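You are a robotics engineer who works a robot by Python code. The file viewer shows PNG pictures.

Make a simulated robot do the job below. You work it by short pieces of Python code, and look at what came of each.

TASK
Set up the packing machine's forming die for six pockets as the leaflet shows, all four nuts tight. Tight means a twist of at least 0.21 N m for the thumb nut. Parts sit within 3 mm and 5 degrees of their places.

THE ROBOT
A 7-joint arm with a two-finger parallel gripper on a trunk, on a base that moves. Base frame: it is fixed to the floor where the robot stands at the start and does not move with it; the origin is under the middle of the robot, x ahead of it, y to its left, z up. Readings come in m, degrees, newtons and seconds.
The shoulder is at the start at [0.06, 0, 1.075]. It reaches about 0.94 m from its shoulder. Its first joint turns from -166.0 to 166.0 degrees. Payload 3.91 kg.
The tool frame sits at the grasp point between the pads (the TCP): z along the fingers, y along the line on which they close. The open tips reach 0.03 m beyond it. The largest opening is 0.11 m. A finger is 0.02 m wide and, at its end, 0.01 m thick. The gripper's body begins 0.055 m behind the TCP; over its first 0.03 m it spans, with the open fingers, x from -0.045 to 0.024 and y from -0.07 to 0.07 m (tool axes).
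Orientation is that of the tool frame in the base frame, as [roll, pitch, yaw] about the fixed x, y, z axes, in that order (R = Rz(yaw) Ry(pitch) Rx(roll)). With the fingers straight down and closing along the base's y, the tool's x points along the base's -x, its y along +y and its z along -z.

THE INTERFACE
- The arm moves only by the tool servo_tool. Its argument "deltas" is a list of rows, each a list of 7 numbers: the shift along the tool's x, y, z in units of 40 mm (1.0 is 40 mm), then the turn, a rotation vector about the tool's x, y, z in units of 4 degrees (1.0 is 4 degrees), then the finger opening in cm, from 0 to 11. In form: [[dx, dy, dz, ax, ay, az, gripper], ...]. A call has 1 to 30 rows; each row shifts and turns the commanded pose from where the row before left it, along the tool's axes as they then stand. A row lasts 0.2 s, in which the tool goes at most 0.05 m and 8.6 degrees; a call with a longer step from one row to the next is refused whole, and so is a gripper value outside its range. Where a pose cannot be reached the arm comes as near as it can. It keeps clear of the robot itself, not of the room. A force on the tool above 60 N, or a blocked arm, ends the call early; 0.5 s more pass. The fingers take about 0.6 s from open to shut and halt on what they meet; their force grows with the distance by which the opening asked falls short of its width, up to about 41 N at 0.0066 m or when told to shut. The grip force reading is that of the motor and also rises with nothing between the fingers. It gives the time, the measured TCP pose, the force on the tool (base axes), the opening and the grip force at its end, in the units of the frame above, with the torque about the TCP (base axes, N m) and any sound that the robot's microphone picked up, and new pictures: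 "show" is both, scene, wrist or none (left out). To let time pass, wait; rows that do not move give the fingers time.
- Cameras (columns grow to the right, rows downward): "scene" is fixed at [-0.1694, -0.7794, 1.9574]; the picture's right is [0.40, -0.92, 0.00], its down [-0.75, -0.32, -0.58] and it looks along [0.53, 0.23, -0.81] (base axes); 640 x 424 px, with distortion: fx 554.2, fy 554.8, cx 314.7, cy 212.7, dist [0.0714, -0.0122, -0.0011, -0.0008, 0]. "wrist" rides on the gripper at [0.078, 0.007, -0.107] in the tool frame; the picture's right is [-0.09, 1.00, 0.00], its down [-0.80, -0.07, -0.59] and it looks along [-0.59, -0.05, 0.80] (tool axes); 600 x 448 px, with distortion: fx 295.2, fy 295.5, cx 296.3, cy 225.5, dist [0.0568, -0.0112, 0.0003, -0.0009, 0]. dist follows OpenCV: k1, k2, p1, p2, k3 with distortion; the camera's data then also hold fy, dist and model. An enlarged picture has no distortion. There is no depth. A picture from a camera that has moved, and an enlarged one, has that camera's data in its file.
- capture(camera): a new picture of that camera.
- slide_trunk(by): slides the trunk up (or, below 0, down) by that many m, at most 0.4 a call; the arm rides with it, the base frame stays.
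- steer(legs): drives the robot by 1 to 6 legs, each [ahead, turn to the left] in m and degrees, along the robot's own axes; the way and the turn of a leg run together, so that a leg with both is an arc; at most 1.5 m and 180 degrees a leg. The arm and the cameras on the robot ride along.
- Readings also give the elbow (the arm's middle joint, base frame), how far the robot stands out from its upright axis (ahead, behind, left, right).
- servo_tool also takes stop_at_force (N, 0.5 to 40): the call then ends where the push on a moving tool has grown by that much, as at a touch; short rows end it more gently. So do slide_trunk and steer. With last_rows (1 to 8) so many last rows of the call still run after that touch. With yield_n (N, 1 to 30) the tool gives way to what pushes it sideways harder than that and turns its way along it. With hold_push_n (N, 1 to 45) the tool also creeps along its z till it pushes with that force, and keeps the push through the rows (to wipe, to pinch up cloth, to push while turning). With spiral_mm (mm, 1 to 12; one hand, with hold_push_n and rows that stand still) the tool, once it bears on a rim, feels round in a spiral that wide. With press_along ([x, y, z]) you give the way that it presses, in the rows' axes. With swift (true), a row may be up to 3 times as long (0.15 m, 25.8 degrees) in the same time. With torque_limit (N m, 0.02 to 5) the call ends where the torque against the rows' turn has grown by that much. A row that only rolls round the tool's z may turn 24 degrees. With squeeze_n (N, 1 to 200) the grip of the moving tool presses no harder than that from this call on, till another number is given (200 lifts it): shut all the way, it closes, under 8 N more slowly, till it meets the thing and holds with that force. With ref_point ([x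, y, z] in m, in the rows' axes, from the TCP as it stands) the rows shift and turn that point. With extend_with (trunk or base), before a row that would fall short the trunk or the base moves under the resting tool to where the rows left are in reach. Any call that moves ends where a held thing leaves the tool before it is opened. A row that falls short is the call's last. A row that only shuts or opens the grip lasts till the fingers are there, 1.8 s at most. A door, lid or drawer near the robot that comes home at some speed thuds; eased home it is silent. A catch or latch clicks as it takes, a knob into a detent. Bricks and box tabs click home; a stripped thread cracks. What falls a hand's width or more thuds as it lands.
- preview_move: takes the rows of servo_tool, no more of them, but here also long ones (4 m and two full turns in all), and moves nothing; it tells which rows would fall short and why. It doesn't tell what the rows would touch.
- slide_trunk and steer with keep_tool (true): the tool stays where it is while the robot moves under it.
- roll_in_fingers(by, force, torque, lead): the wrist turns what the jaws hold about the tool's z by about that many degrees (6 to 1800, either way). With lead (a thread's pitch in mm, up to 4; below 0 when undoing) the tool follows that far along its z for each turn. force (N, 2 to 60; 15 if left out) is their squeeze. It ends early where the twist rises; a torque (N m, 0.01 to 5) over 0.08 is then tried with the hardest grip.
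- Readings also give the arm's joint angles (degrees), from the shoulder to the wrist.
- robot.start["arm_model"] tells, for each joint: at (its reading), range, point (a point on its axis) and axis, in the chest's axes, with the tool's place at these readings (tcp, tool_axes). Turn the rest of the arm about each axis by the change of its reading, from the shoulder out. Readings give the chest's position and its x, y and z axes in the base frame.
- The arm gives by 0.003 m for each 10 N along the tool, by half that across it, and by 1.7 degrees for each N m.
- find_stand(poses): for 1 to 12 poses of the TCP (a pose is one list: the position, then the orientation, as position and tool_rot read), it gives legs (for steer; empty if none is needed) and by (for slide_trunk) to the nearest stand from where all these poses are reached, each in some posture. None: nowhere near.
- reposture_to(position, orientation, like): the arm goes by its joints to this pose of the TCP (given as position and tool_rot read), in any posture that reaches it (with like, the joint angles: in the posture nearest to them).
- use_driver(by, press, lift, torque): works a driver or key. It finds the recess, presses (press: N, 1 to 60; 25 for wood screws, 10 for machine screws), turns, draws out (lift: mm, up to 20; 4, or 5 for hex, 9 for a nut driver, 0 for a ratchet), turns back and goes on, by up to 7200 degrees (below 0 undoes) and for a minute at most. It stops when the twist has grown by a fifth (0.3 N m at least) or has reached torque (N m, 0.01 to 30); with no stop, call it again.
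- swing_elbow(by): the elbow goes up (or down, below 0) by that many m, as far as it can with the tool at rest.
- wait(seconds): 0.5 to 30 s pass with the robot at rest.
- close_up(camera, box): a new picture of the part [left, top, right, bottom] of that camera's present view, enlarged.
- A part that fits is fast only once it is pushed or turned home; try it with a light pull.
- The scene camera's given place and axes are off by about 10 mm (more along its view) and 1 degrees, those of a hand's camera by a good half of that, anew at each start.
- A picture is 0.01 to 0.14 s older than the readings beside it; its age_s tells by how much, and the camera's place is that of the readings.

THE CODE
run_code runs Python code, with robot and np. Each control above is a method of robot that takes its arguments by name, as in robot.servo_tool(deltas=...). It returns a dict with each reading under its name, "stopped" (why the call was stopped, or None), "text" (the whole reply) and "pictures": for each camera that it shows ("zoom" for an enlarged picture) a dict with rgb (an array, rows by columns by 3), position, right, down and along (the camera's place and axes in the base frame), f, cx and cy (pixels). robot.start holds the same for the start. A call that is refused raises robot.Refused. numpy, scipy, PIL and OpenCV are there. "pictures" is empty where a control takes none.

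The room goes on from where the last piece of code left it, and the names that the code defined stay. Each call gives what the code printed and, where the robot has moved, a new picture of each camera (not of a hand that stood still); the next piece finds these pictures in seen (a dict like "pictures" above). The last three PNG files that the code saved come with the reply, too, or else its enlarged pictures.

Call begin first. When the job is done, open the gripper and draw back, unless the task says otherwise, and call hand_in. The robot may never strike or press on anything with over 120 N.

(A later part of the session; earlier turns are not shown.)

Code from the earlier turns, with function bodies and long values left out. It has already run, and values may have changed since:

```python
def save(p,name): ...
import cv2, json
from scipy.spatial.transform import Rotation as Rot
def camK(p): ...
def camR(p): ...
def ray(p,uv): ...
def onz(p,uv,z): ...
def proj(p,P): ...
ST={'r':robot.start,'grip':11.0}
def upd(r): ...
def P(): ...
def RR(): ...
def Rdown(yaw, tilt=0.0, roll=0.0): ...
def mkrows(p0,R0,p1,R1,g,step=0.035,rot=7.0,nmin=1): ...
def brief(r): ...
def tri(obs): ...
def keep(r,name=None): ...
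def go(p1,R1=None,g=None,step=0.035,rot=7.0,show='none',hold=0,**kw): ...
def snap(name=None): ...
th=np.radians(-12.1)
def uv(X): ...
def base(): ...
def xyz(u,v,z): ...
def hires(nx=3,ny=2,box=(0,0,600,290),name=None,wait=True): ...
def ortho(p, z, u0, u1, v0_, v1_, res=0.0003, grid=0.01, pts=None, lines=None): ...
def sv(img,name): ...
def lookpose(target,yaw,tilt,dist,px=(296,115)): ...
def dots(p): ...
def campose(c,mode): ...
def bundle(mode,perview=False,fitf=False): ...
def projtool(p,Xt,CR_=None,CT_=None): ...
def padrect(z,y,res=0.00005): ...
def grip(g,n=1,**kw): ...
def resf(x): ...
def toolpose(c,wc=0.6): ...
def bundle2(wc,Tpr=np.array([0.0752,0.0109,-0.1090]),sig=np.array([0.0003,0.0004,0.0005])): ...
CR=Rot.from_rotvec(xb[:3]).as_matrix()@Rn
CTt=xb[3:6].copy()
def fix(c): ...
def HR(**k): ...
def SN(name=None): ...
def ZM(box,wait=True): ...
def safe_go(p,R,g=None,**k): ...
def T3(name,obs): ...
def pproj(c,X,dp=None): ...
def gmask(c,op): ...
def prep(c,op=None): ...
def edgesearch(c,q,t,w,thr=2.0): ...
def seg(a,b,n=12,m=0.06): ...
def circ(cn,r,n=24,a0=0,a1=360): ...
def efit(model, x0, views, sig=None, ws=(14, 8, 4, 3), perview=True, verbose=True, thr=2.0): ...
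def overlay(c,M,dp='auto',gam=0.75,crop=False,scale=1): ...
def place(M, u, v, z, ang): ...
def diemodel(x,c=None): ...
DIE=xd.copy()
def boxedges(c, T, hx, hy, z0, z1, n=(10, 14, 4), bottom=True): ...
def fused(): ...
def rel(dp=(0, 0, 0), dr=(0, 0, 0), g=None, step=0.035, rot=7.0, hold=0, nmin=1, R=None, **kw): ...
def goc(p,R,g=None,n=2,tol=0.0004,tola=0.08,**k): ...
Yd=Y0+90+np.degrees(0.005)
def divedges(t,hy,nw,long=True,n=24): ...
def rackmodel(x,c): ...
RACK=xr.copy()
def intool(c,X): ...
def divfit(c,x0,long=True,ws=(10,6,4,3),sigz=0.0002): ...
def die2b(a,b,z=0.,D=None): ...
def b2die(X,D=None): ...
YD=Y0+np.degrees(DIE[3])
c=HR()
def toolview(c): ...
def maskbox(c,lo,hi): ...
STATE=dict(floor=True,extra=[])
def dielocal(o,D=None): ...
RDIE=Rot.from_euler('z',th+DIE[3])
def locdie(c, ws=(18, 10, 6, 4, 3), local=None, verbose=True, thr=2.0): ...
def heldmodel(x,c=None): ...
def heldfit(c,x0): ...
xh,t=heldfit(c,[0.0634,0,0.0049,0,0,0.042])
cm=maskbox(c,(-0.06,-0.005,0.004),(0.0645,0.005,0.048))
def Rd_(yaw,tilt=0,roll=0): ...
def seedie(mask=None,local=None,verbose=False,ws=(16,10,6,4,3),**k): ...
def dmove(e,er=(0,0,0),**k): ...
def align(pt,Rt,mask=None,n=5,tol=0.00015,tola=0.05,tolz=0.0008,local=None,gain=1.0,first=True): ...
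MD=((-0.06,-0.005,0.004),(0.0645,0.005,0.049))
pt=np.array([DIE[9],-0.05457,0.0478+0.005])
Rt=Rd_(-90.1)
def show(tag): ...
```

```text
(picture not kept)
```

```python
def heldpts(xh,L=0.2366):
    R=Rot.from_euler('zy',xh[3:5]); o=np.array(xh[:3])
    return o+R.apply([0,0,xh[5]]),o+R.apply([-L,0,xh[5]])   # near, far bottom ends in the tool frame
def ends(xh,L=0.2366):
    n,f=heldpts(xh,L); return ST['pd']+ST['Rd'].apply(n),ST['pd']+ST['Rd'].apply(f)
def servo_pt(ptool,target,tol,mask=None,local=None,n=8,gain=0.8,see=True,**k):
    target=np.array(target,float)
    for i in range(n+1):
        if see or i>0: seedie(mask,local,**k)
        e=target-(ST['pd']+ST['Rd'].apply(ptool)); eu=ST['Rd'].as_euler('xyz',degrees=True); eu[0]=eu[0]%360-180
        print(i,'err',np.round(e*1000,2),'rot',np.round(eu,2),'F',ST['r']['contact_force'])
        ok=abs(e)<np.array(tol)
        if ok.all() or i==n: break
        dmove(np.where(ok,0.3*e,e*(1.0 if np.linalg.norm(e)>0.002 else gain)),step=0.008)
    return ok.all()
seedie(MD,nx=2,ny=1)
Rt=Rd_(-89.9,-1.5); er=np.degrees((Rt*ST['Rd'].inv()).as_rotvec()); print(er)
dmove([0,0,0.002],er)
nr,fr=heldpts(xh)
servo_pt(fr,[DIE[9],0.1160,0.002],[0.00022,0.0008,0.001],MD,nx=2,ny=1)
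print([e*1000 for e in ends(xh)])
sv(np.zeros((8,8,3),np.uint8),'a.png')
```

```text
[1.3894 0.2635 0.4762]
0 err [ -0.35  -5.33 -15.86] rot [ -0.2    1.43 -89.9 ] F [-0.7, 0.5, -1.2]
1 err [-1.21 -1.54 -1.56] rot [ -0.11   1.08 -89.93] F [0.6, 2.8, 5.6]
2 err [-0.2  -1.57 -1.32] rot [  0.17   1.03 -89.72] F [1.9, 7.0, 8.0]
3 err [ 1.05 -1.57 -2.05] rot [  0.29   1.23 -89.45] F [4.9, 11.4, 10.4]
4 err [ 0.74 -2.17 -1.01] rot [  0.16   1.28 -89.52] F [2.8, 16.0, 13.5]
5 err [-0.01 -2.38 -0.98] rot [  0.02   1.46 -89.68] F [2.7, 20.3, 15.7]
6 err [ 0.38 -2.34 -2.6 ] rot [  0.07   1.88 -89.58] F [4.7, 25.5, 16.3]
7 err [ 0.63 -2.83 -0.72] rot [  0.03   2.06 -89.49] F [5.3, 30.0, 18.1]
8 err [ 0.31 -2.79 -1.06] rot [ -0.16   2.26 -89.54] F [4.9, 33.6, 17.9]
[array([  34.4795, -117.6158,   -6.2562]), array([ 32.1342, 118.789 ,   3.0635])]
at 140 s; pictures: scene, wrist, a.png
```

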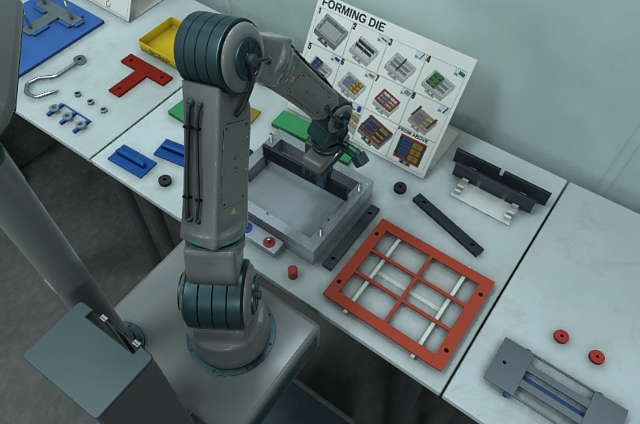

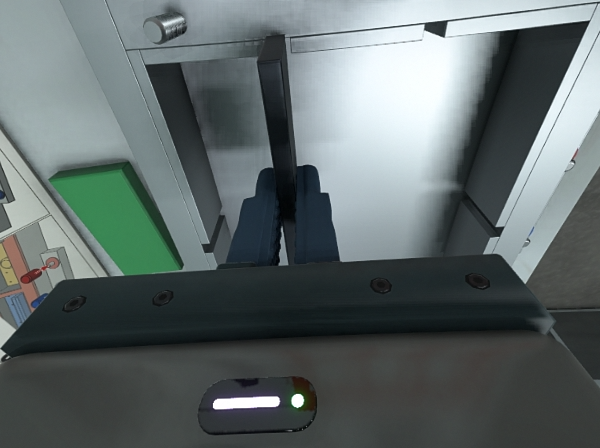

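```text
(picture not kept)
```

```python
r=dmove([0,0.004,0.006],step=0.003); print(brief(r))
r=dmove([0,0.002,0.014],step=0.005); print(brief(r))
seedie(MD,verbose=True); xh0=xh.copy(); 
def heldfit(c,x0,sig=[0.003,0.002,0.002,0.01,0.03,0.0002]):
    prep(c); t=toolview(c); x=efit(heldmodel,x0,[t],sig=sig,ws=(14,10,6,4,3),perview=False,thr=1.2); print(' held',x[:3]*1000,np.degrees(x[3:5]),x[5]*1000); return x,t
xh,t=heldfit(ST['c0'],xh0)
sv(overlay(ST['c'],ST['c']['M']),'a.png'); sv(np.hstack([overlay(t,heldmodel(xh0),scale=2)[180:1000,1450:1750],overlay(t,heldmodel(xh),scale=2)[180:1000,1450:1750]]),'b.png')
```

```text
p [ 0.542  -0.4982  0.983 ] rot [-180.     1.2 -101.6] F [-1.4 -0.5  3. ] T [-0.34  0.1  -0.05] open 0.0076 ff 40.8 stop None
p [ 0.5421 -0.4948  0.9965] rot [-180.     1.5 -101.3] F [ 0.1 -0.8 -1.9] T [-0.12 -0.01 -0.04] open 0.0076 ff 40.7 stop None
fit [(168, 362, 0.21, 0.9)]
 off [ 0.0408 -1.5938 -2.0613] [-0.1061 -0.0764  0.0247] tool in die [ 34.829  -68.1179  56.2529] [179.87   1.56 -89.54]
fit [(55, 64, 0.13, 0.87)]
 held [63.4537 -0.0322  0.9444] [-0.1844  1.9583] 41.8712893389694
at 142 s; pictures: scene, wrist, a.png, b.png
```

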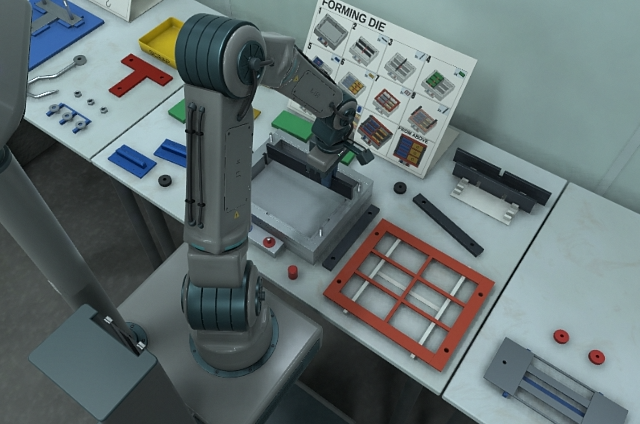

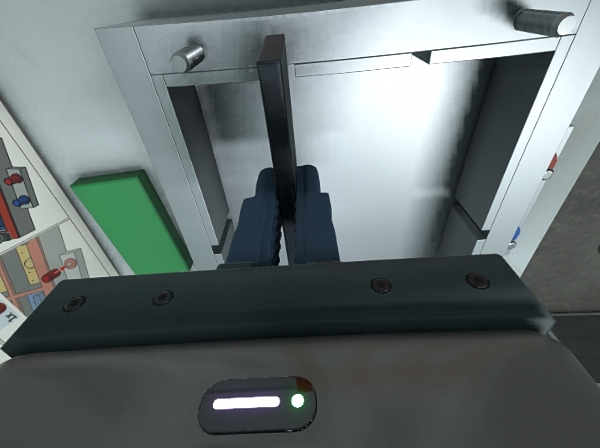

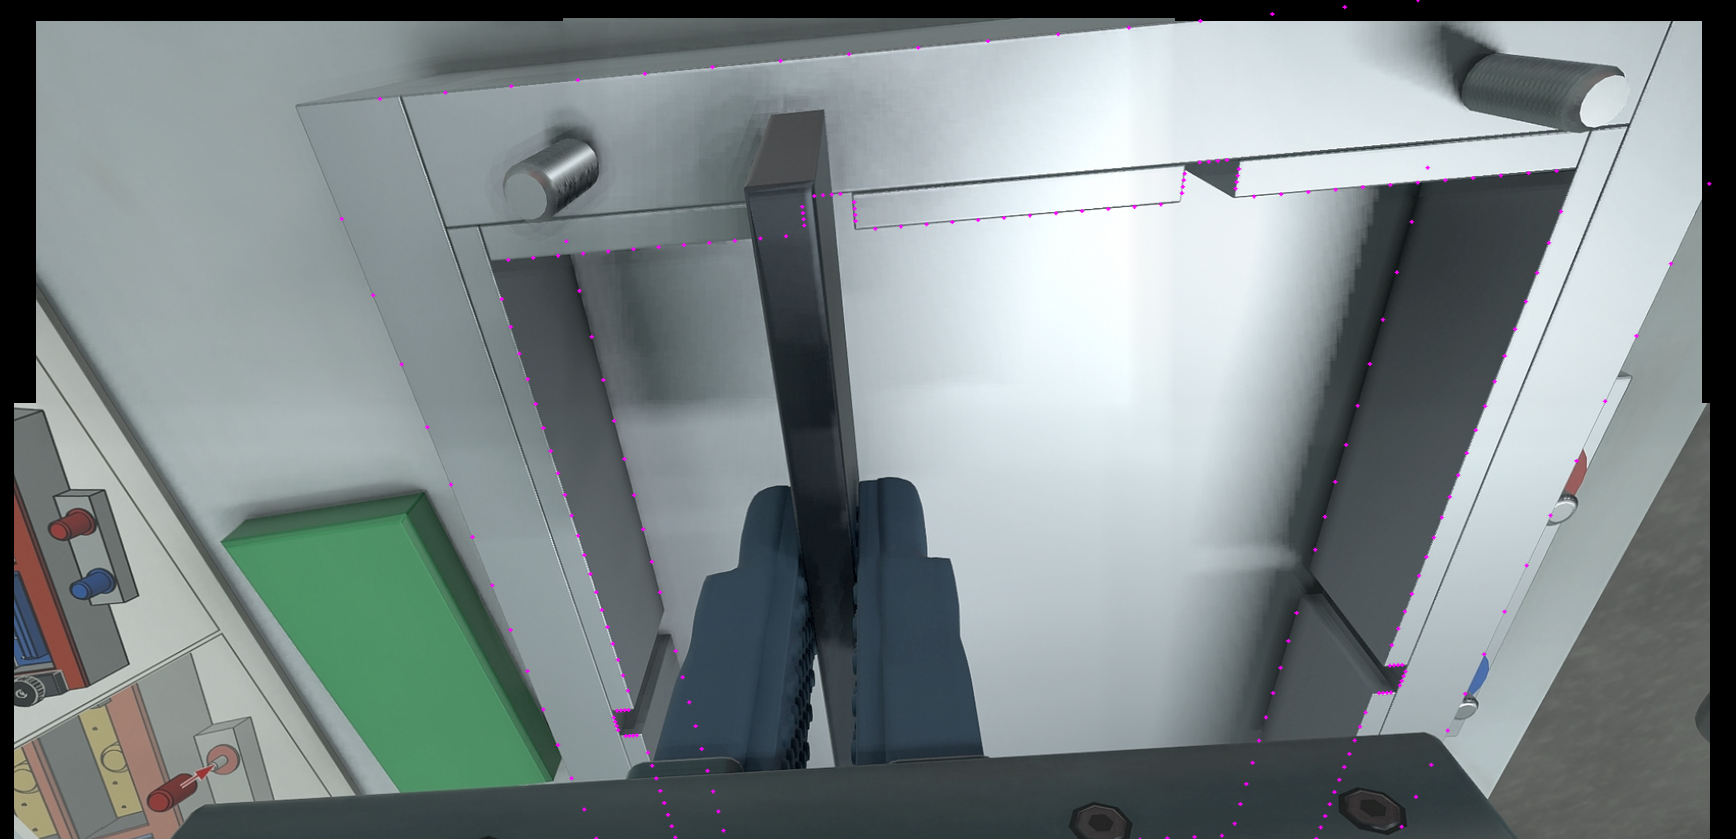

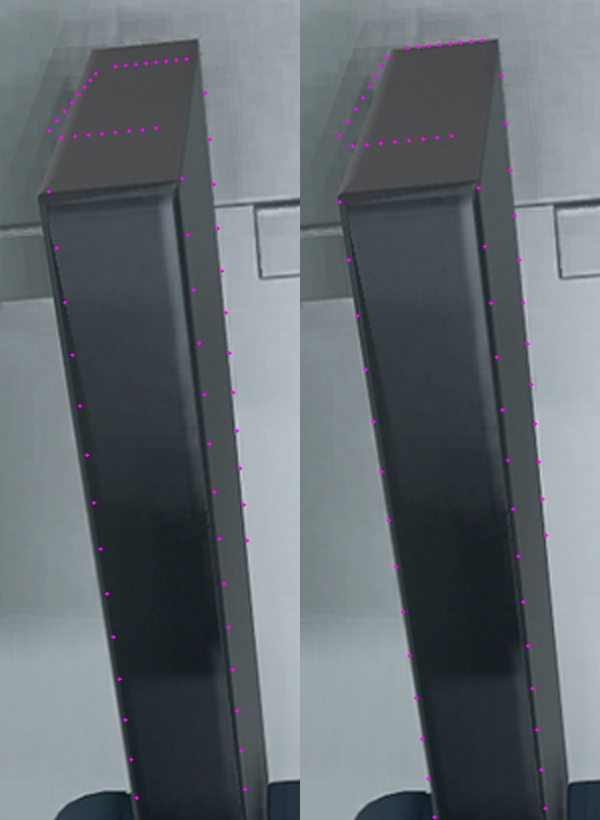

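```python
r=dmove([0,0,0.025],step=0.008); print(brief(r))
c=HR(nx=2,ny=2,box=(200,0,400,200)); c['op']=0.0076
for pit in (0.08,0.11):
    xh,t=heldfit(c,[0.0634-0.025*pit,0,0.0059-0.0634*pit,-0.002,pit,0.0419])
sv(overlay(t,heldmodel(xh),crop=True),'a.png')
r=robot.close_up(camera='scene',box=[230,110,390,220]); save(r['pictures']['zoom'],'b.png')
```

```text
p [ 0.5411 -0.4947  1.0212] rot [-179.9    1.4 -101.3] F [-0.3  0.1 -2. ] T [-0.11  0.03 -0.02] open 0.0076 ff 41.2 stop None
fit [(61, 64, 0.08, 1.0)]
 held [61.3007  0.069  -0.1272] [0.0497 4.9926] 41.953023979638935
fit [(61, 64, 0.08, 1.0)]
 held [61.3055  0.0734 -0.1691] [0.0512 4.9936] 41.94683116192564
at 144 s; pictures: scene, wrist, a.png, b.png
```

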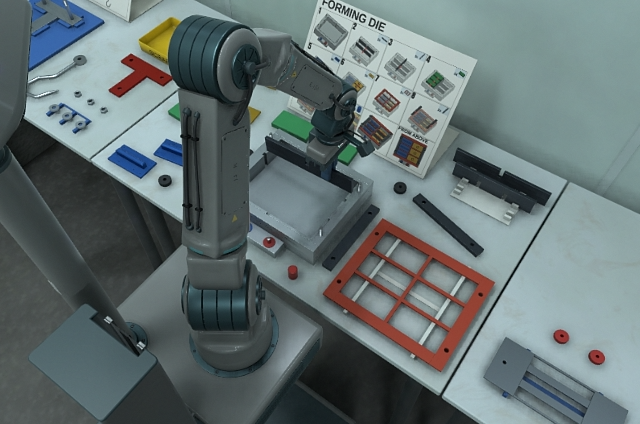

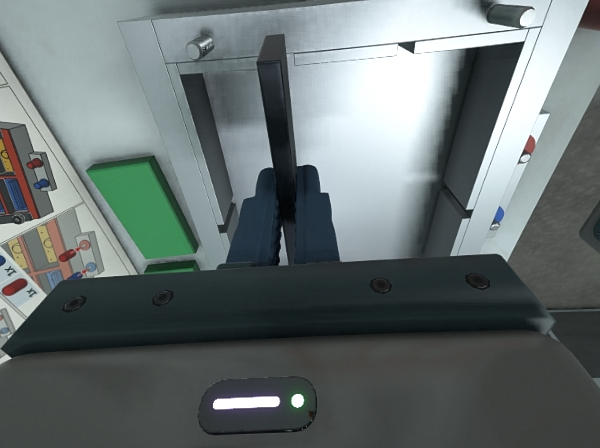

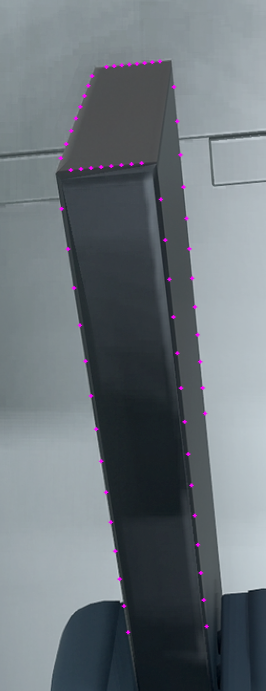

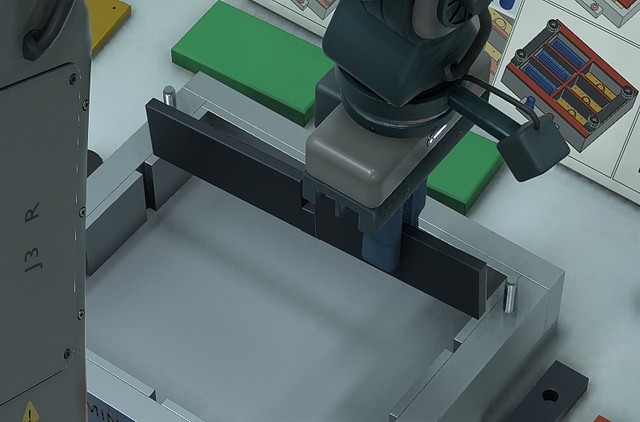

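```python
def Fz(): return np.array(ST['r']['contact_force'],float)
def servo_pt(ptool,target,tol,mask=None,local=None,n=8,gain=0.8,see=True,F0=(0,0,-2),fmax=4,Rt=None,**k):
    target=np.array(target,float)
    for i in range(n+1):
        if see or i>0: seedie(mask,local,**k)
        e=target-(ST['pd']+ST['Rd'].apply(ptool)); eu=ST['Rd'].as_euler('xyz',degrees=True); eu[0]=eu[0]%360-180
        er=np.zeros(3) if Rt is None else np.degrees((Rt*ST['Rd'].inv()).as_rotvec())
        print(i,'err',np.round(e*1000,2),'rot',np.round(eu if Rt is None else er,2),'F',ST['r']['contact_force'],'off',np.round(uv(ST['off'])[0]*1000,1))
        ok=abs(e)<np.array(tol); big=abs(er)>0.33
        if np.linalg.norm(Fz()-F0)>fmax: print('FORCE GUARD'); return False
        if (ok.all() and not big.any()) or i==n: break
        d=np.where(ok,0.3*e,e*(1.0 if np.linalg.norm(e)>0.002 else gain)); er=np.where(big,er,0)
        d=d-np.cross(np.radians(er),ST['Rd'].apply(ptool))
        if d[2]<-0.003: r=dmove(d,er,step=0.004,stop_at_force=3)
        else: r=dmove(d,er,step=0.008)
        if r['stopped']: print('STOP',r['stopped']); return False
    return ok.all()
MD=((-0.06,-0.005,-0.002),(0.066,0.005,0.053))
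Rh=Rot.from_euler('zy',xh[3:5]); Rt=Rd_(-90,1.3)*Rh.inv()
nr,fr=heldpts(xh)
seedie(MD,nx=2,ny=1); print([e*1000 for e in ends(xh)])
er=np.degrees((Rt*ST['Rd'].inv()).as_rotvec()); dmove([0,0.008,0],er)
servo_pt(fr,[DIE[9],0.1160,0.012],[0.001,0.001,0.002],MD,nx=2,ny=1,Rt=Rt,n=2); print([e*1000 for e in ends(xh)])
servo_pt(fr,[DIE[9],0.1160,0.0025],[0.00022,0.0008,0.001],MD,nx=2,ny=1,see=False,Rt=Rt); print([e*1000 for e in ends(xh)])
r=robot.close_up(camera='scene',box=[245,125,305,175]); save(r['pictures']['zoom'],'a.png')
```

```text
[array([  34.697 , -130.9446,   36.8383]), array([ 32.9358, 105.2104,  22.4424])]
0 err [ -3.17   0.21 -17.48] rot [ 0.02 -0.06  0.34] F [0.5, 0.6, -2.0] off [ 0.2 -1.7 -1.5]
1 err [-0.3   0.41  0.14] rot [ 0.2  -0.05 -0.11] F [0.1, -0.3, -2.1] off [ 0.2 -2.1 -2.9]
[array([  33.1952, -120.9294,   18.0549]), array([ 32.7469, 115.5892,  11.8638])]
0 err [-0.3   0.41 -9.36] rot [ 0.2  -0.05 -0.11] F [0.1, -0.3, -2.1] off [ 0.2 -2.1 -2.9]
1 err [0.42 0.48 0.09] rot [ 0.22 -0.09 -0.12] F [-0.5, 0.7, -2.1] off [ 0.4 -2.2 -2.4]
2 err [0.44 0.4  0.09] rot [ 0.22 -0.09 -0.13] F [0.1, -0.6, -2.1] off [ 0.3 -2.2 -2.4]
3 err [-0.49 -0.15 -0.03] rot [ 0.23 -0.06 -0.13] F [-0.2, 0.3, -2.4] off [ 0.8 -2.  -1.6]
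4 err [-0.48 -0.13 -0.07] rot [ 0.22 -0.05 -0.12] F [0.3, -0.5, -1.4] off [ 0.8 -2.  -1.7]
5 err [ 0.71 -0.42 -0.23] rot [ 0.2  -0.1  -0.13] F [0.2, 0.7, -2.2] off [-0.6 -2.4 -2.1]
6 err [0.   0.36 0.66] rot [ 0.22 -0.08 -0.12] F [0.2, -0.1, -2.2] off [ 0.1 -2.3 -1.5]
[array([  32.9463, -120.8772,    8.131 ]), array([ 32.4408, 115.6386,   1.8404])]
at 154 s; pictures: scene, wrist, a.png
```

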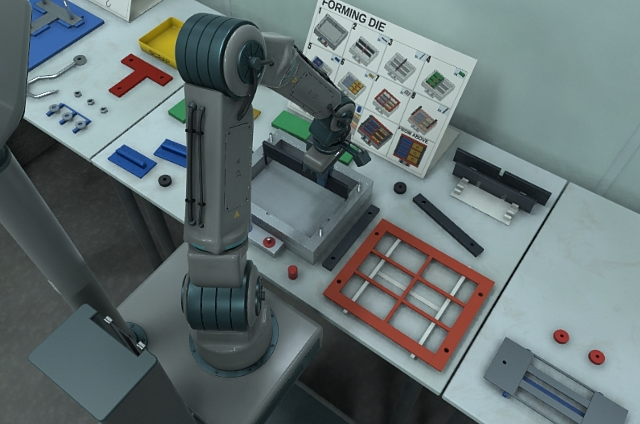

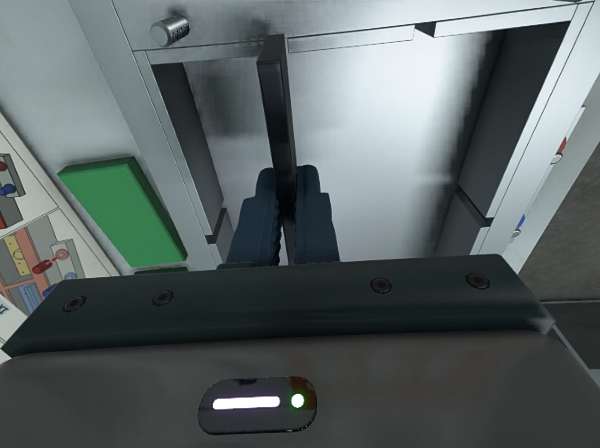

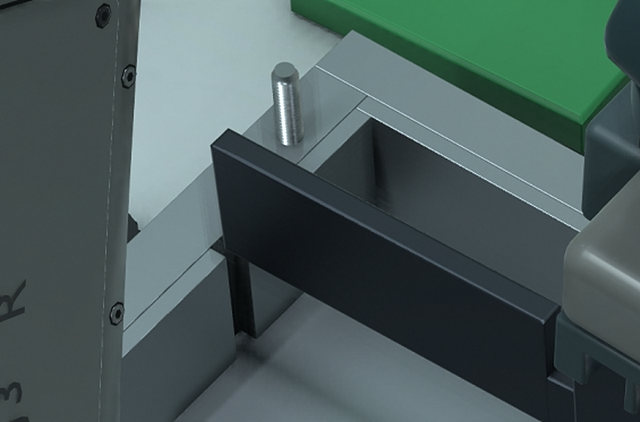

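```python
r=dmove([0,0,-0.0055],step=0.0015,stop_at_force=2.5); print(brief(r))
seedie(MD,nx=2,ny=1); print(brief(ST['r'])); print([e*1000 for e in ends(xh)])
r=robot.close_up(camera='scene',box=[245,125,305,175]); save(r['pictures']['zoom'],'a.png')
```

```text
p [ 0.5421 -0.4841  0.9879] rot [ 180.     3.4 -101.6] F [ 0.1 -0.2 -2.8] T [-0.14  0.05 -0.01] open 0.0076 ff 40.6 stop None
p [ 0.542  -0.4842  0.988 ] rot [ 180.     3.4 -101.6] F [-0.2 -0.3 -3.1] T [-0.12  0.03 -0.05] open 0.0076 ff 41.0 stop None
[array([  32.8081, -120.086 ,    2.8712]), array([ 32.5407, 116.429 ,  -3.4625])]
at 155 s; pictures: scene, wrist, a.png
```

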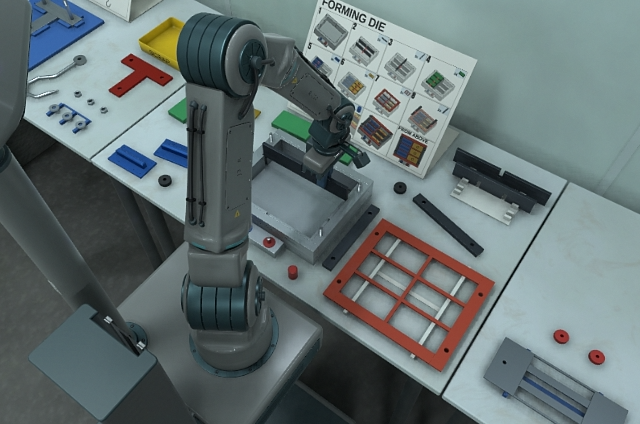

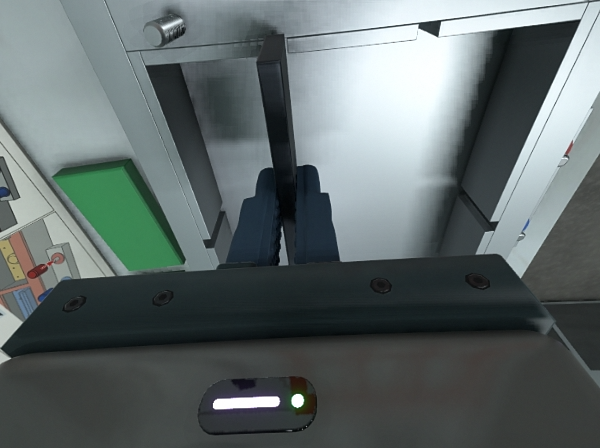

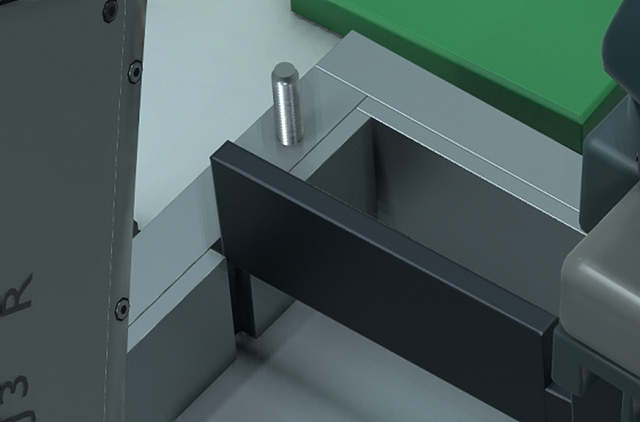

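```python
servo_pt(nr,[DIE[9],-0.1177,0.002],[0.00035,0.0003,0.0012],MD,nx=2,ny=1,see=False,n=5,fmax=3); print([e*1000 for e in ends(xh)])
z=ZM((235,10,325,77)); save(z,'a.png')
```

```text
0 err [-0.36  2.39 -0.87] rot [ -0.05   3.46 -89.89] F [-0.2, -0.3, -3.1] off [-0.6 -1.1 -1.9]
1 err [-0.23  0.17 -0.03] rot [ -0.04   3.46 -89.93] F [-0.2, -0.5, -2.4] off [ 0.3 -1.8 -2.4]
[array([  32.6703, -117.8735,    2.032 ]), array([ 32.5629, 118.642 ,  -4.2886])]
at 157 s; pictures: scene, wrist, a.png
```

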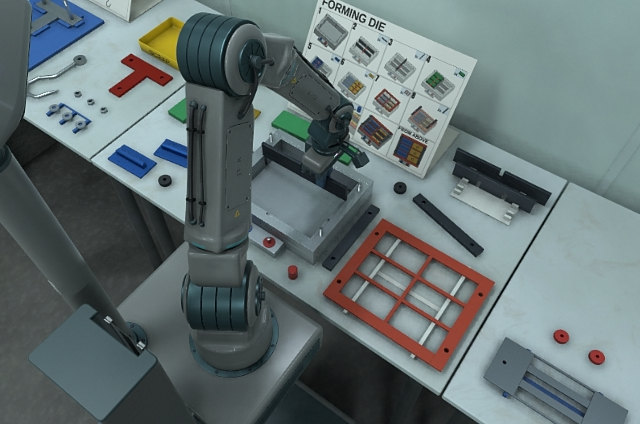

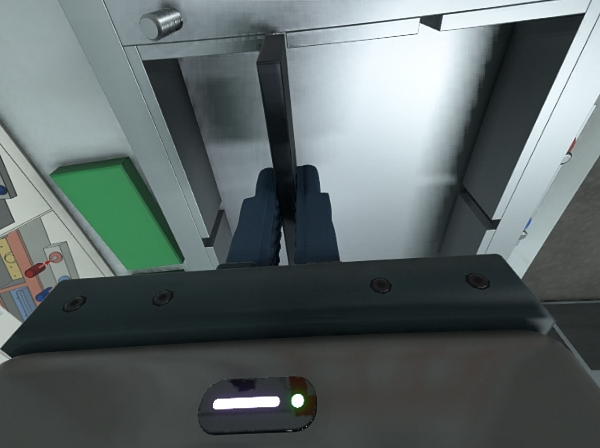

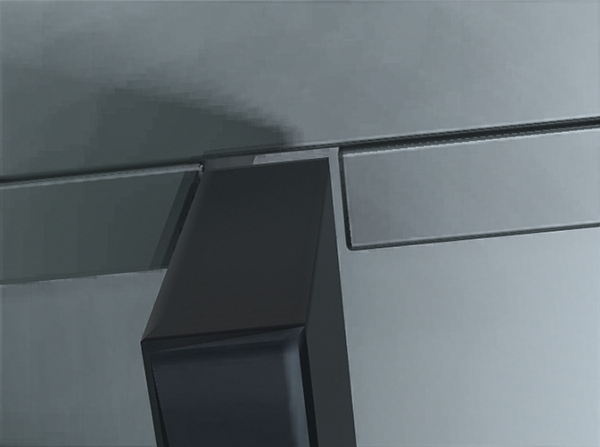

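```python
def dturn(er,ptool,extra=(0,0,0),**k):
    d=-np.cross(np.radians(er),ST['Rd'].apply(ptool))+np.array(extra); return dmove(d,er,**k)
r=dturn([1.5,0,0],fr,step=0.001,stop_at_force=3); print(brief(r))
seedie(MD,nx=2,ny=1); print(brief(ST['r'])); print([e*1000 for e in ends(xh)])
if not r['stopped'] and ends(xh)[0][2]<-0.002:
    r=dmove([0,0,-0.015],step=0.003,stop_at_force=4); print(brief(r))
    seedie(MD,nx=2,ny=1); print(brief(ST['r'])); print([e*1000 for e in ends(xh)])
sv(ST['c']['rgb'],'a.png')
```

```text
p [ 0.5415 -0.4834  0.9836] rot [-180.     5.  -101.7] F [ 0.3  0.5 -2.1] T [-0.13  0.01 -0.06] open 0.0076 ff 41.0 stop None
p [ 0.5414 -0.4834  0.9836] rot [-179.9    5.  -101.7] F [ 0.7  0.1 -2.1] T [-0.12 -0.02 -0.04] open 0.0076 ff 40.8 stop None
[array([  32.2517, -117.75  ,   -3.4162]), array([ 32.5257, 118.8495,  -3.0072])]
p [ 0.5432 -0.4836  0.969 ] rot [-180.     5.1 -101.7] F [ 1.1  1.8 -1.3] T [-0.07 -0.02 -0.08] open 0.0076 ff 40.3 stop None
p [ 0.5432 -0.4836  0.969 ] rot [-180.     5.1 -101.7] F [ 1.3  1.1 -2.2] T [-0.07  0.   -0.08] open 0.0076 ff 41.2 stop None
[array([  32.4605, -117.7397,  -17.812 ]), array([ 32.5349, 118.8593, -17.1209])]
at 161 s; pictures: scene, wrist, a.png
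```

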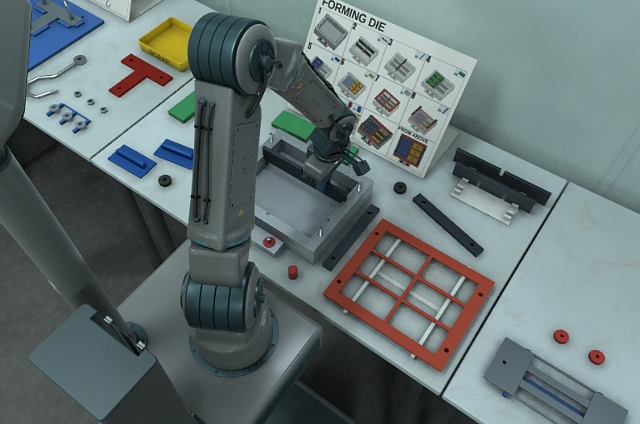

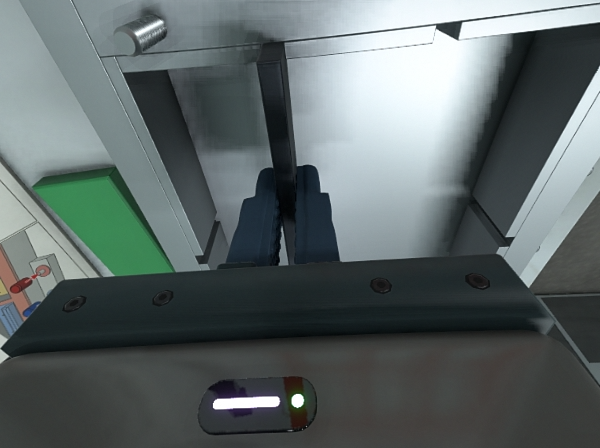

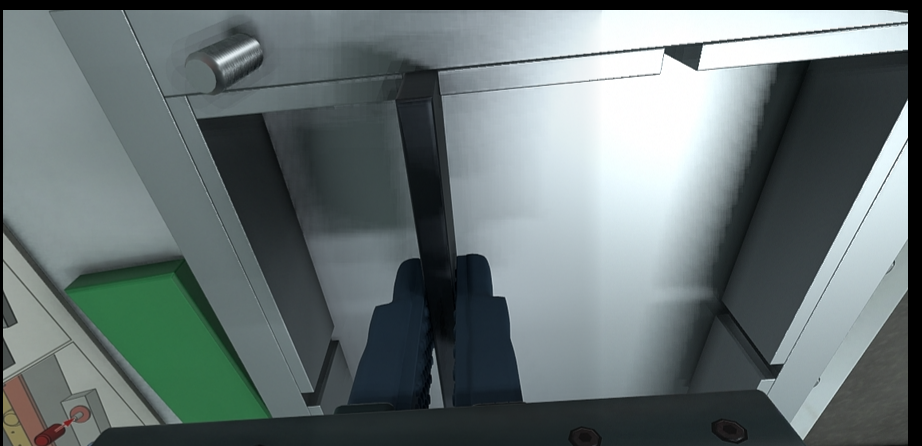

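```python
r=dmove([0,0,-0.029],step=0.003,stop_at_force=6); print(brief(r))
seedie(MD,nx=2,ny=1); print(brief(ST['r'])); print([e*1000 for e in ends(xh)])
sv(ST['c']['rgb'],'a.png')
```

```text
p [ 0.5429 -0.4832  0.9624] rot [-180.     5.1 -101.6] F [ 0.6  3.8 -1.3] T [-0.02 -0.01  0.  ] open 0.0076 ff 40.8 stop stopped in row 4: the force on the tool changed by as much as was asked; the commanded pose now lies on the row's line, as far along as the tool got
p [ 0.5428 -0.4832  0.9624] rot [-180.     5.1 -101.6] F [ 0.3  4.6 -1.9] T [ 0.01 -0.01  0.02] open 0.0076 ff 40.5 stop None
[array([  32.9694, -117.7823,  -23.7104]), array([ 32.7172, 118.8169, -23.1311])]
at 162 s; pictures: scene, wrist, a.png
```

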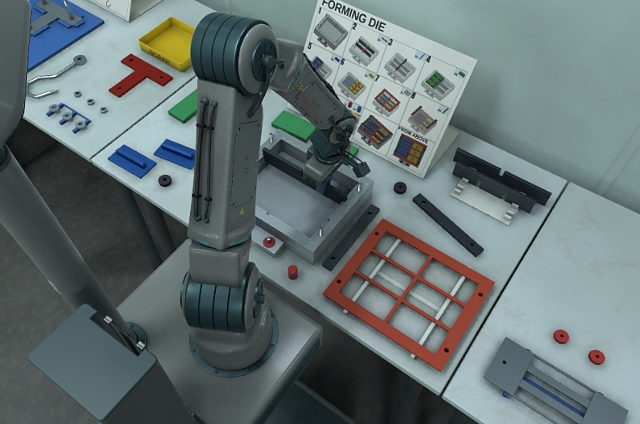

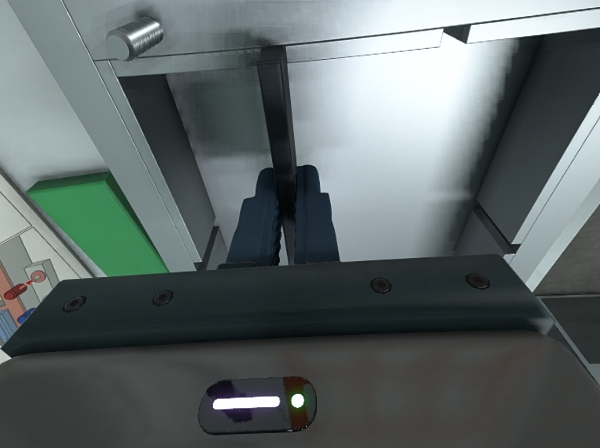

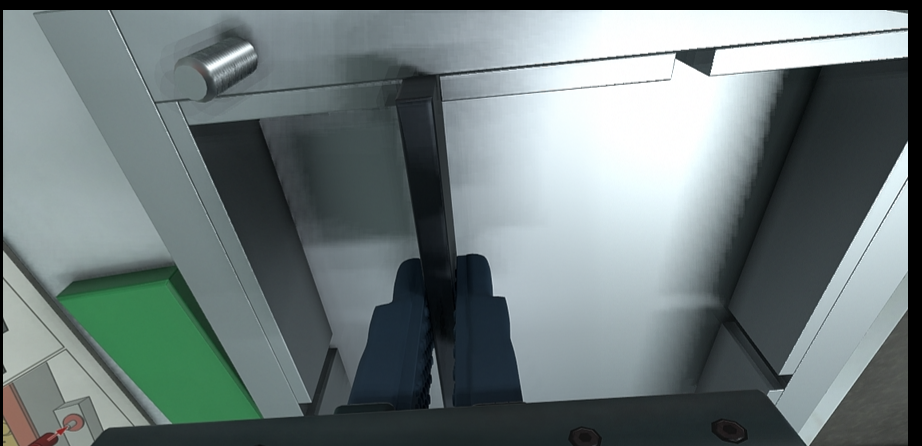

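```python
def Fm(t=0.6):
    r=upd(robot.wait(seconds=t)); return np.array(r['contact_force'],float)
def descend(dist,W=2.0,fstop=5,fseat=3.0,k=0.00022,n=8,step=0.003,verbose=True):
    z0=P()[2]
    for i in range(n):
        F=Fm(); lat=np.array([F[0],F[1],0]); left=dist-(z0-P()[2])
        if verbose: print(' sunk %.1f'%((z0-P()[2])*1000),'F',F,'T',ST['r']['torque'])
        if F[2]+W>fseat and F[2]+W>1.2*np.linalg.norm(lat): return 'seated'
        if left<0.0007: return 'end'
        if np.linalg.norm(lat)>1.8: rel(np.clip(lat*k,-0.0015,0.0015))
        r=rel([0,0,-left],step=max(step,left/29),stop_at_force=fstop)
    return 'tries'
print(descend(0.023))
seedie(MD,nx=2,ny=1); print(brief(ST['r'])); print([e*1000 for e in ends(xh)])
sv(ST['c']['rgb'],'a.png')
```

```text
sunk 0.0 F [ 1.   4.3 -1.2] T [-0.02, 0.03, 0.04]
 sunk 19.6 F [-0.3  0.7 -2.2] T [-0.08, -0.01, -0.03]
 sunk 19.6 F [ 0.1  1.1 -2.9] T [-0.11, 0.08, 0.01]
 sunk 19.6 F [-0.7 -0.6 -1.5] T [-0.14, 0.02, 0.01]
 sunk 19.6 F [ 0.7 -0.6 -2.6] T [-0.09, 0.03, 0.01]
 sunk 19.6 F [-0.2 -0.3 -2.6] T [-0.1, 0.02, -0.02]
 sunk 19.6 F [-0.6  0.3 -2. ] T [-0.08, 0.06, -0.03]
 sunk 19.6 F [ 0.7 -0.2 -2.7] T [-0.1, 0.0, -0.03]
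tries
p [ 0.5419 -0.4835  0.9428] rot [-180.     5.  -101.6] F [ 0.2  0.  -1.9] T [-0.13  0.04  0.05] open 0.0076 ff 41.5 stop None
[array([  33.0627, -117.7107,  -44.2819]), array([ 32.9533, 118.889 , -43.9614])]
at 178 s; pictures: scene, wrist, a.png
```

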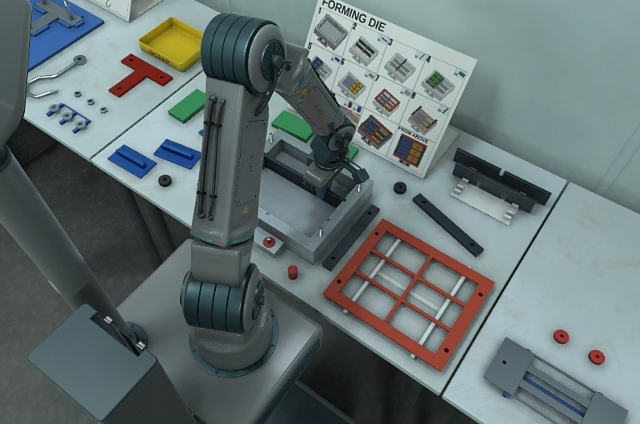

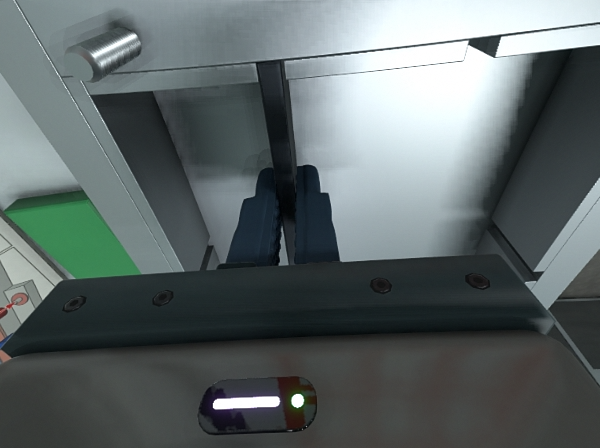

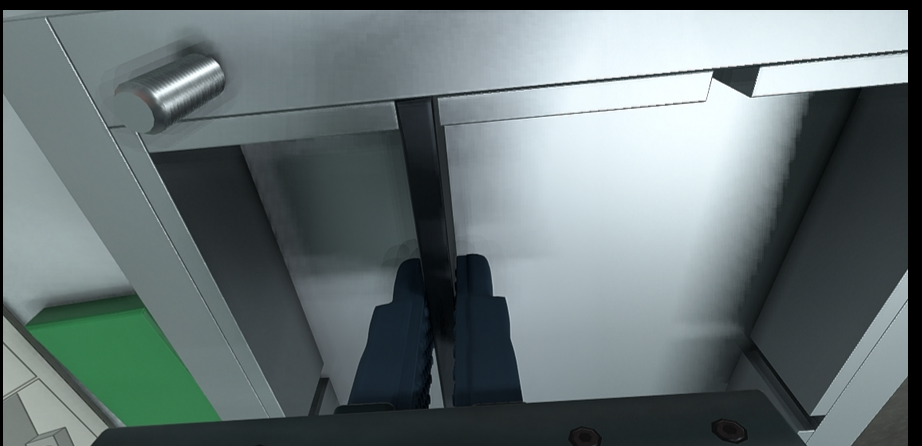

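```python
def descend(dist,fstop=5,k=0.00022,n=8,step=0.003,verbose=True):
    z0=P()[2]; last=None
    for i in range(n):
        F=Fm(); lat=np.array([F[0],F[1],0]); s=z0-P()[2]; left=dist-s
        if verbose: print(' sunk %.1f'%(s*1000),'F',F,'T',ST['r']['torque'])
        if last is not None and s-last<0.0007 and np.linalg.norm(lat)<2.5: return 'blocked',s
        if left<0.0009: return 'end',s
        last=s
        if np.linalg.norm(lat)>1.8: rel(np.clip(lat*k,-0.0015,0.0015)); last=None
        r=rel([0,0,-left],step=max(step,left/29),stop_at_force=fstop)
    return 'tries',z0-P()[2]
r=grip(2.4,3); print(brief(r))
r=rel([0,0,0.04],step=0.01); r=rel([0,0,0.07],step=0.03)
safe_go(xyz(0.62,-0.36,1.08),Rdown(YD+90),g=2.6)
c=HR(); save(c,'a.png')
```

```text
p [ 0.542  -0.4834  0.9427] rot [-180.     5.  -101.7] F [ 0.2 -0.3  0.4] T [-0.02 -0.01  0.01] open 0.0236 ff 0.0 stop None
at 183 s; pictures: scene, wrist, a.png
```

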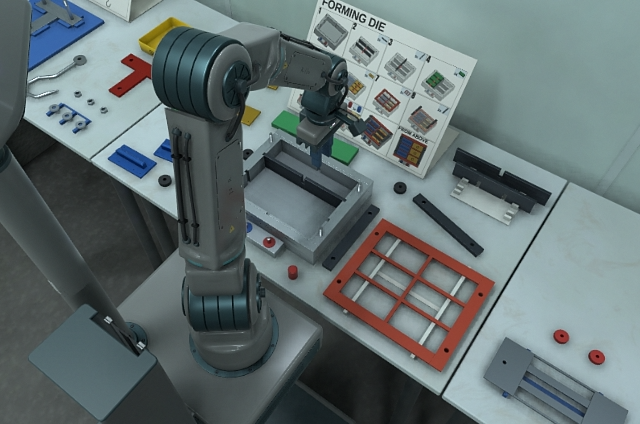

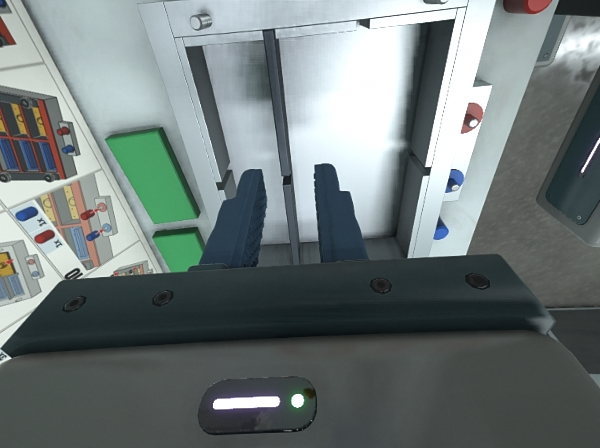

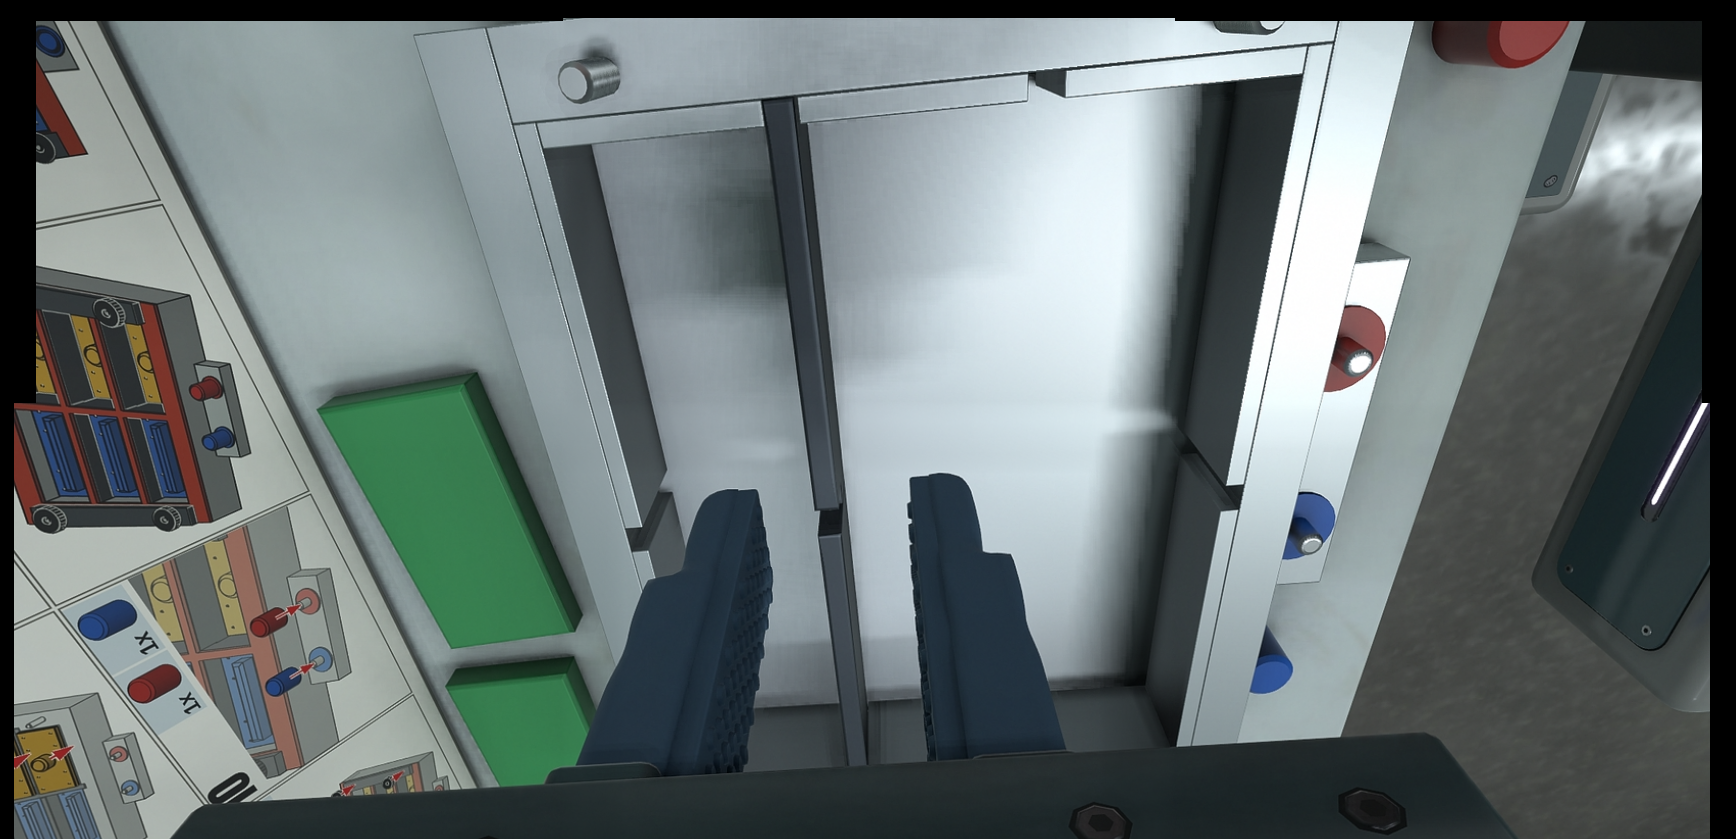

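```python
def shift_base(vt,ut=0.188,back=0.2,ang=None):
    u,v,h=base(); dv=vt-v
    r=upd(robot.steer(legs=[[-back,0]])); assert not r['stopped'],r['stopped']
    u,v,h=base(); dv=vt-v; du=0.115-u; a=np.degrees(np.arctan2(dv,du))
    r=upd(robot.steer(legs=[[0,a-h]])); assert not r['stopped'],r['stopped']
    u,v,h=base(); L=min(np.hypot(vt-v,0.115-u),(0.125-u)/np.cos(np.radians(h)))
    r=upd(robot.steer(legs=[[L,0]])); assert not r['stopped'],r['stopped']; print(base())
    r=upd(robot.steer(legs=[[0,-base()[2]]])); assert not r['stopped'],r['stopped']
    r=upd(robot.steer(legs=[[ut-base()[0],0]])); print(base(),r['stopped'])
safe_go(xyz(0.56,-0.42,1.12),Rdown(YD+90))
shift_base(-0.49)
for z in (0.935,1.03): print(robot.preview_move(deltas=mkrows(P(),RR(),xyz(0.93,-0.7215,z),Rdown(Yd),3,0.1,20))['text'])
```

```text
(np.float64(0.11455898998839276), np.float64(-0.48475601885158615), -21.0)
(np.float64(0.18583445326292342), np.float64(-0.49187348574655904), 0.40000000000000036) None
every row is in reach
every row is in reach
at 192 s; pictures: scene, wrist
```

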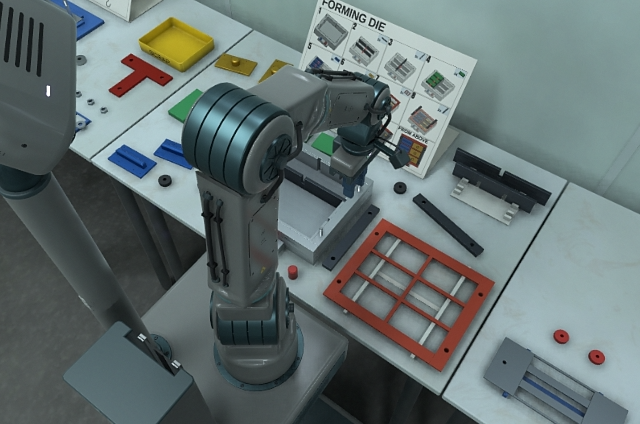

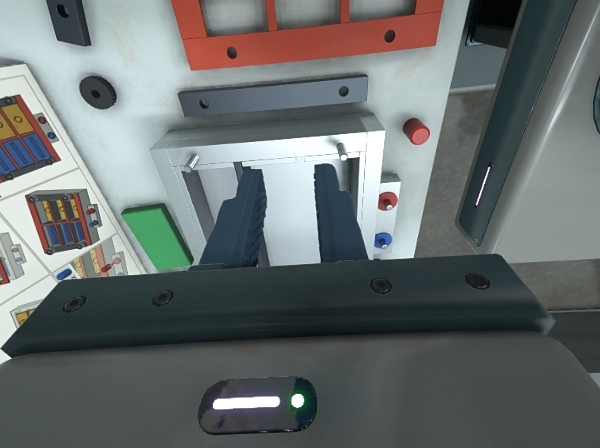

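```python
safe_go(xyz(0.68,-0.7215,1.07),Rdown(Yd))
safe_go(xyz(0.90,-0.7215,1.03),Rdown(Yd))
pf,Rf=goc(xyz(0.930,-0.7212,0.98),Rdown(Yd),step=0.02,n=0); print(brief(ST['r']),ST['r']['joint angles'])
c=HR(nx=2,ny=2,box=(130,0,470,280)); c['op']=0.026
x,M,Xc=divfit(c,[RACK[11],RACK[12],RACK[0],RACK[13]],ws=(16,10,6,4,3)); sv(overlay(c,M),'a.png')
```

```text
goc err uv [-0.0204  1.905   0.2538] [ 0.0552  0.0815 -0.0594] iters 0
p [ 0.7573 -0.9016  0.9796] rot [-180.     0.  -101.8] F [0.4 0.4 0.4] T [ 0.    0.04 -0.02] open 0.0261 ff 0.1 stop None [12.1, 72.6, -29.3, 30.4, 28.3, 80.5, -116.6]
fit [(67, 116, 0.22, 0.87)]
div [ 930.3231 -665.5622  929.1451    5.3448] in tool [-57.6281  -0.6187  50.6614] yaw in tool 0.0394195335868042
at 199 s; pictures: scene, wrist, a.png
```

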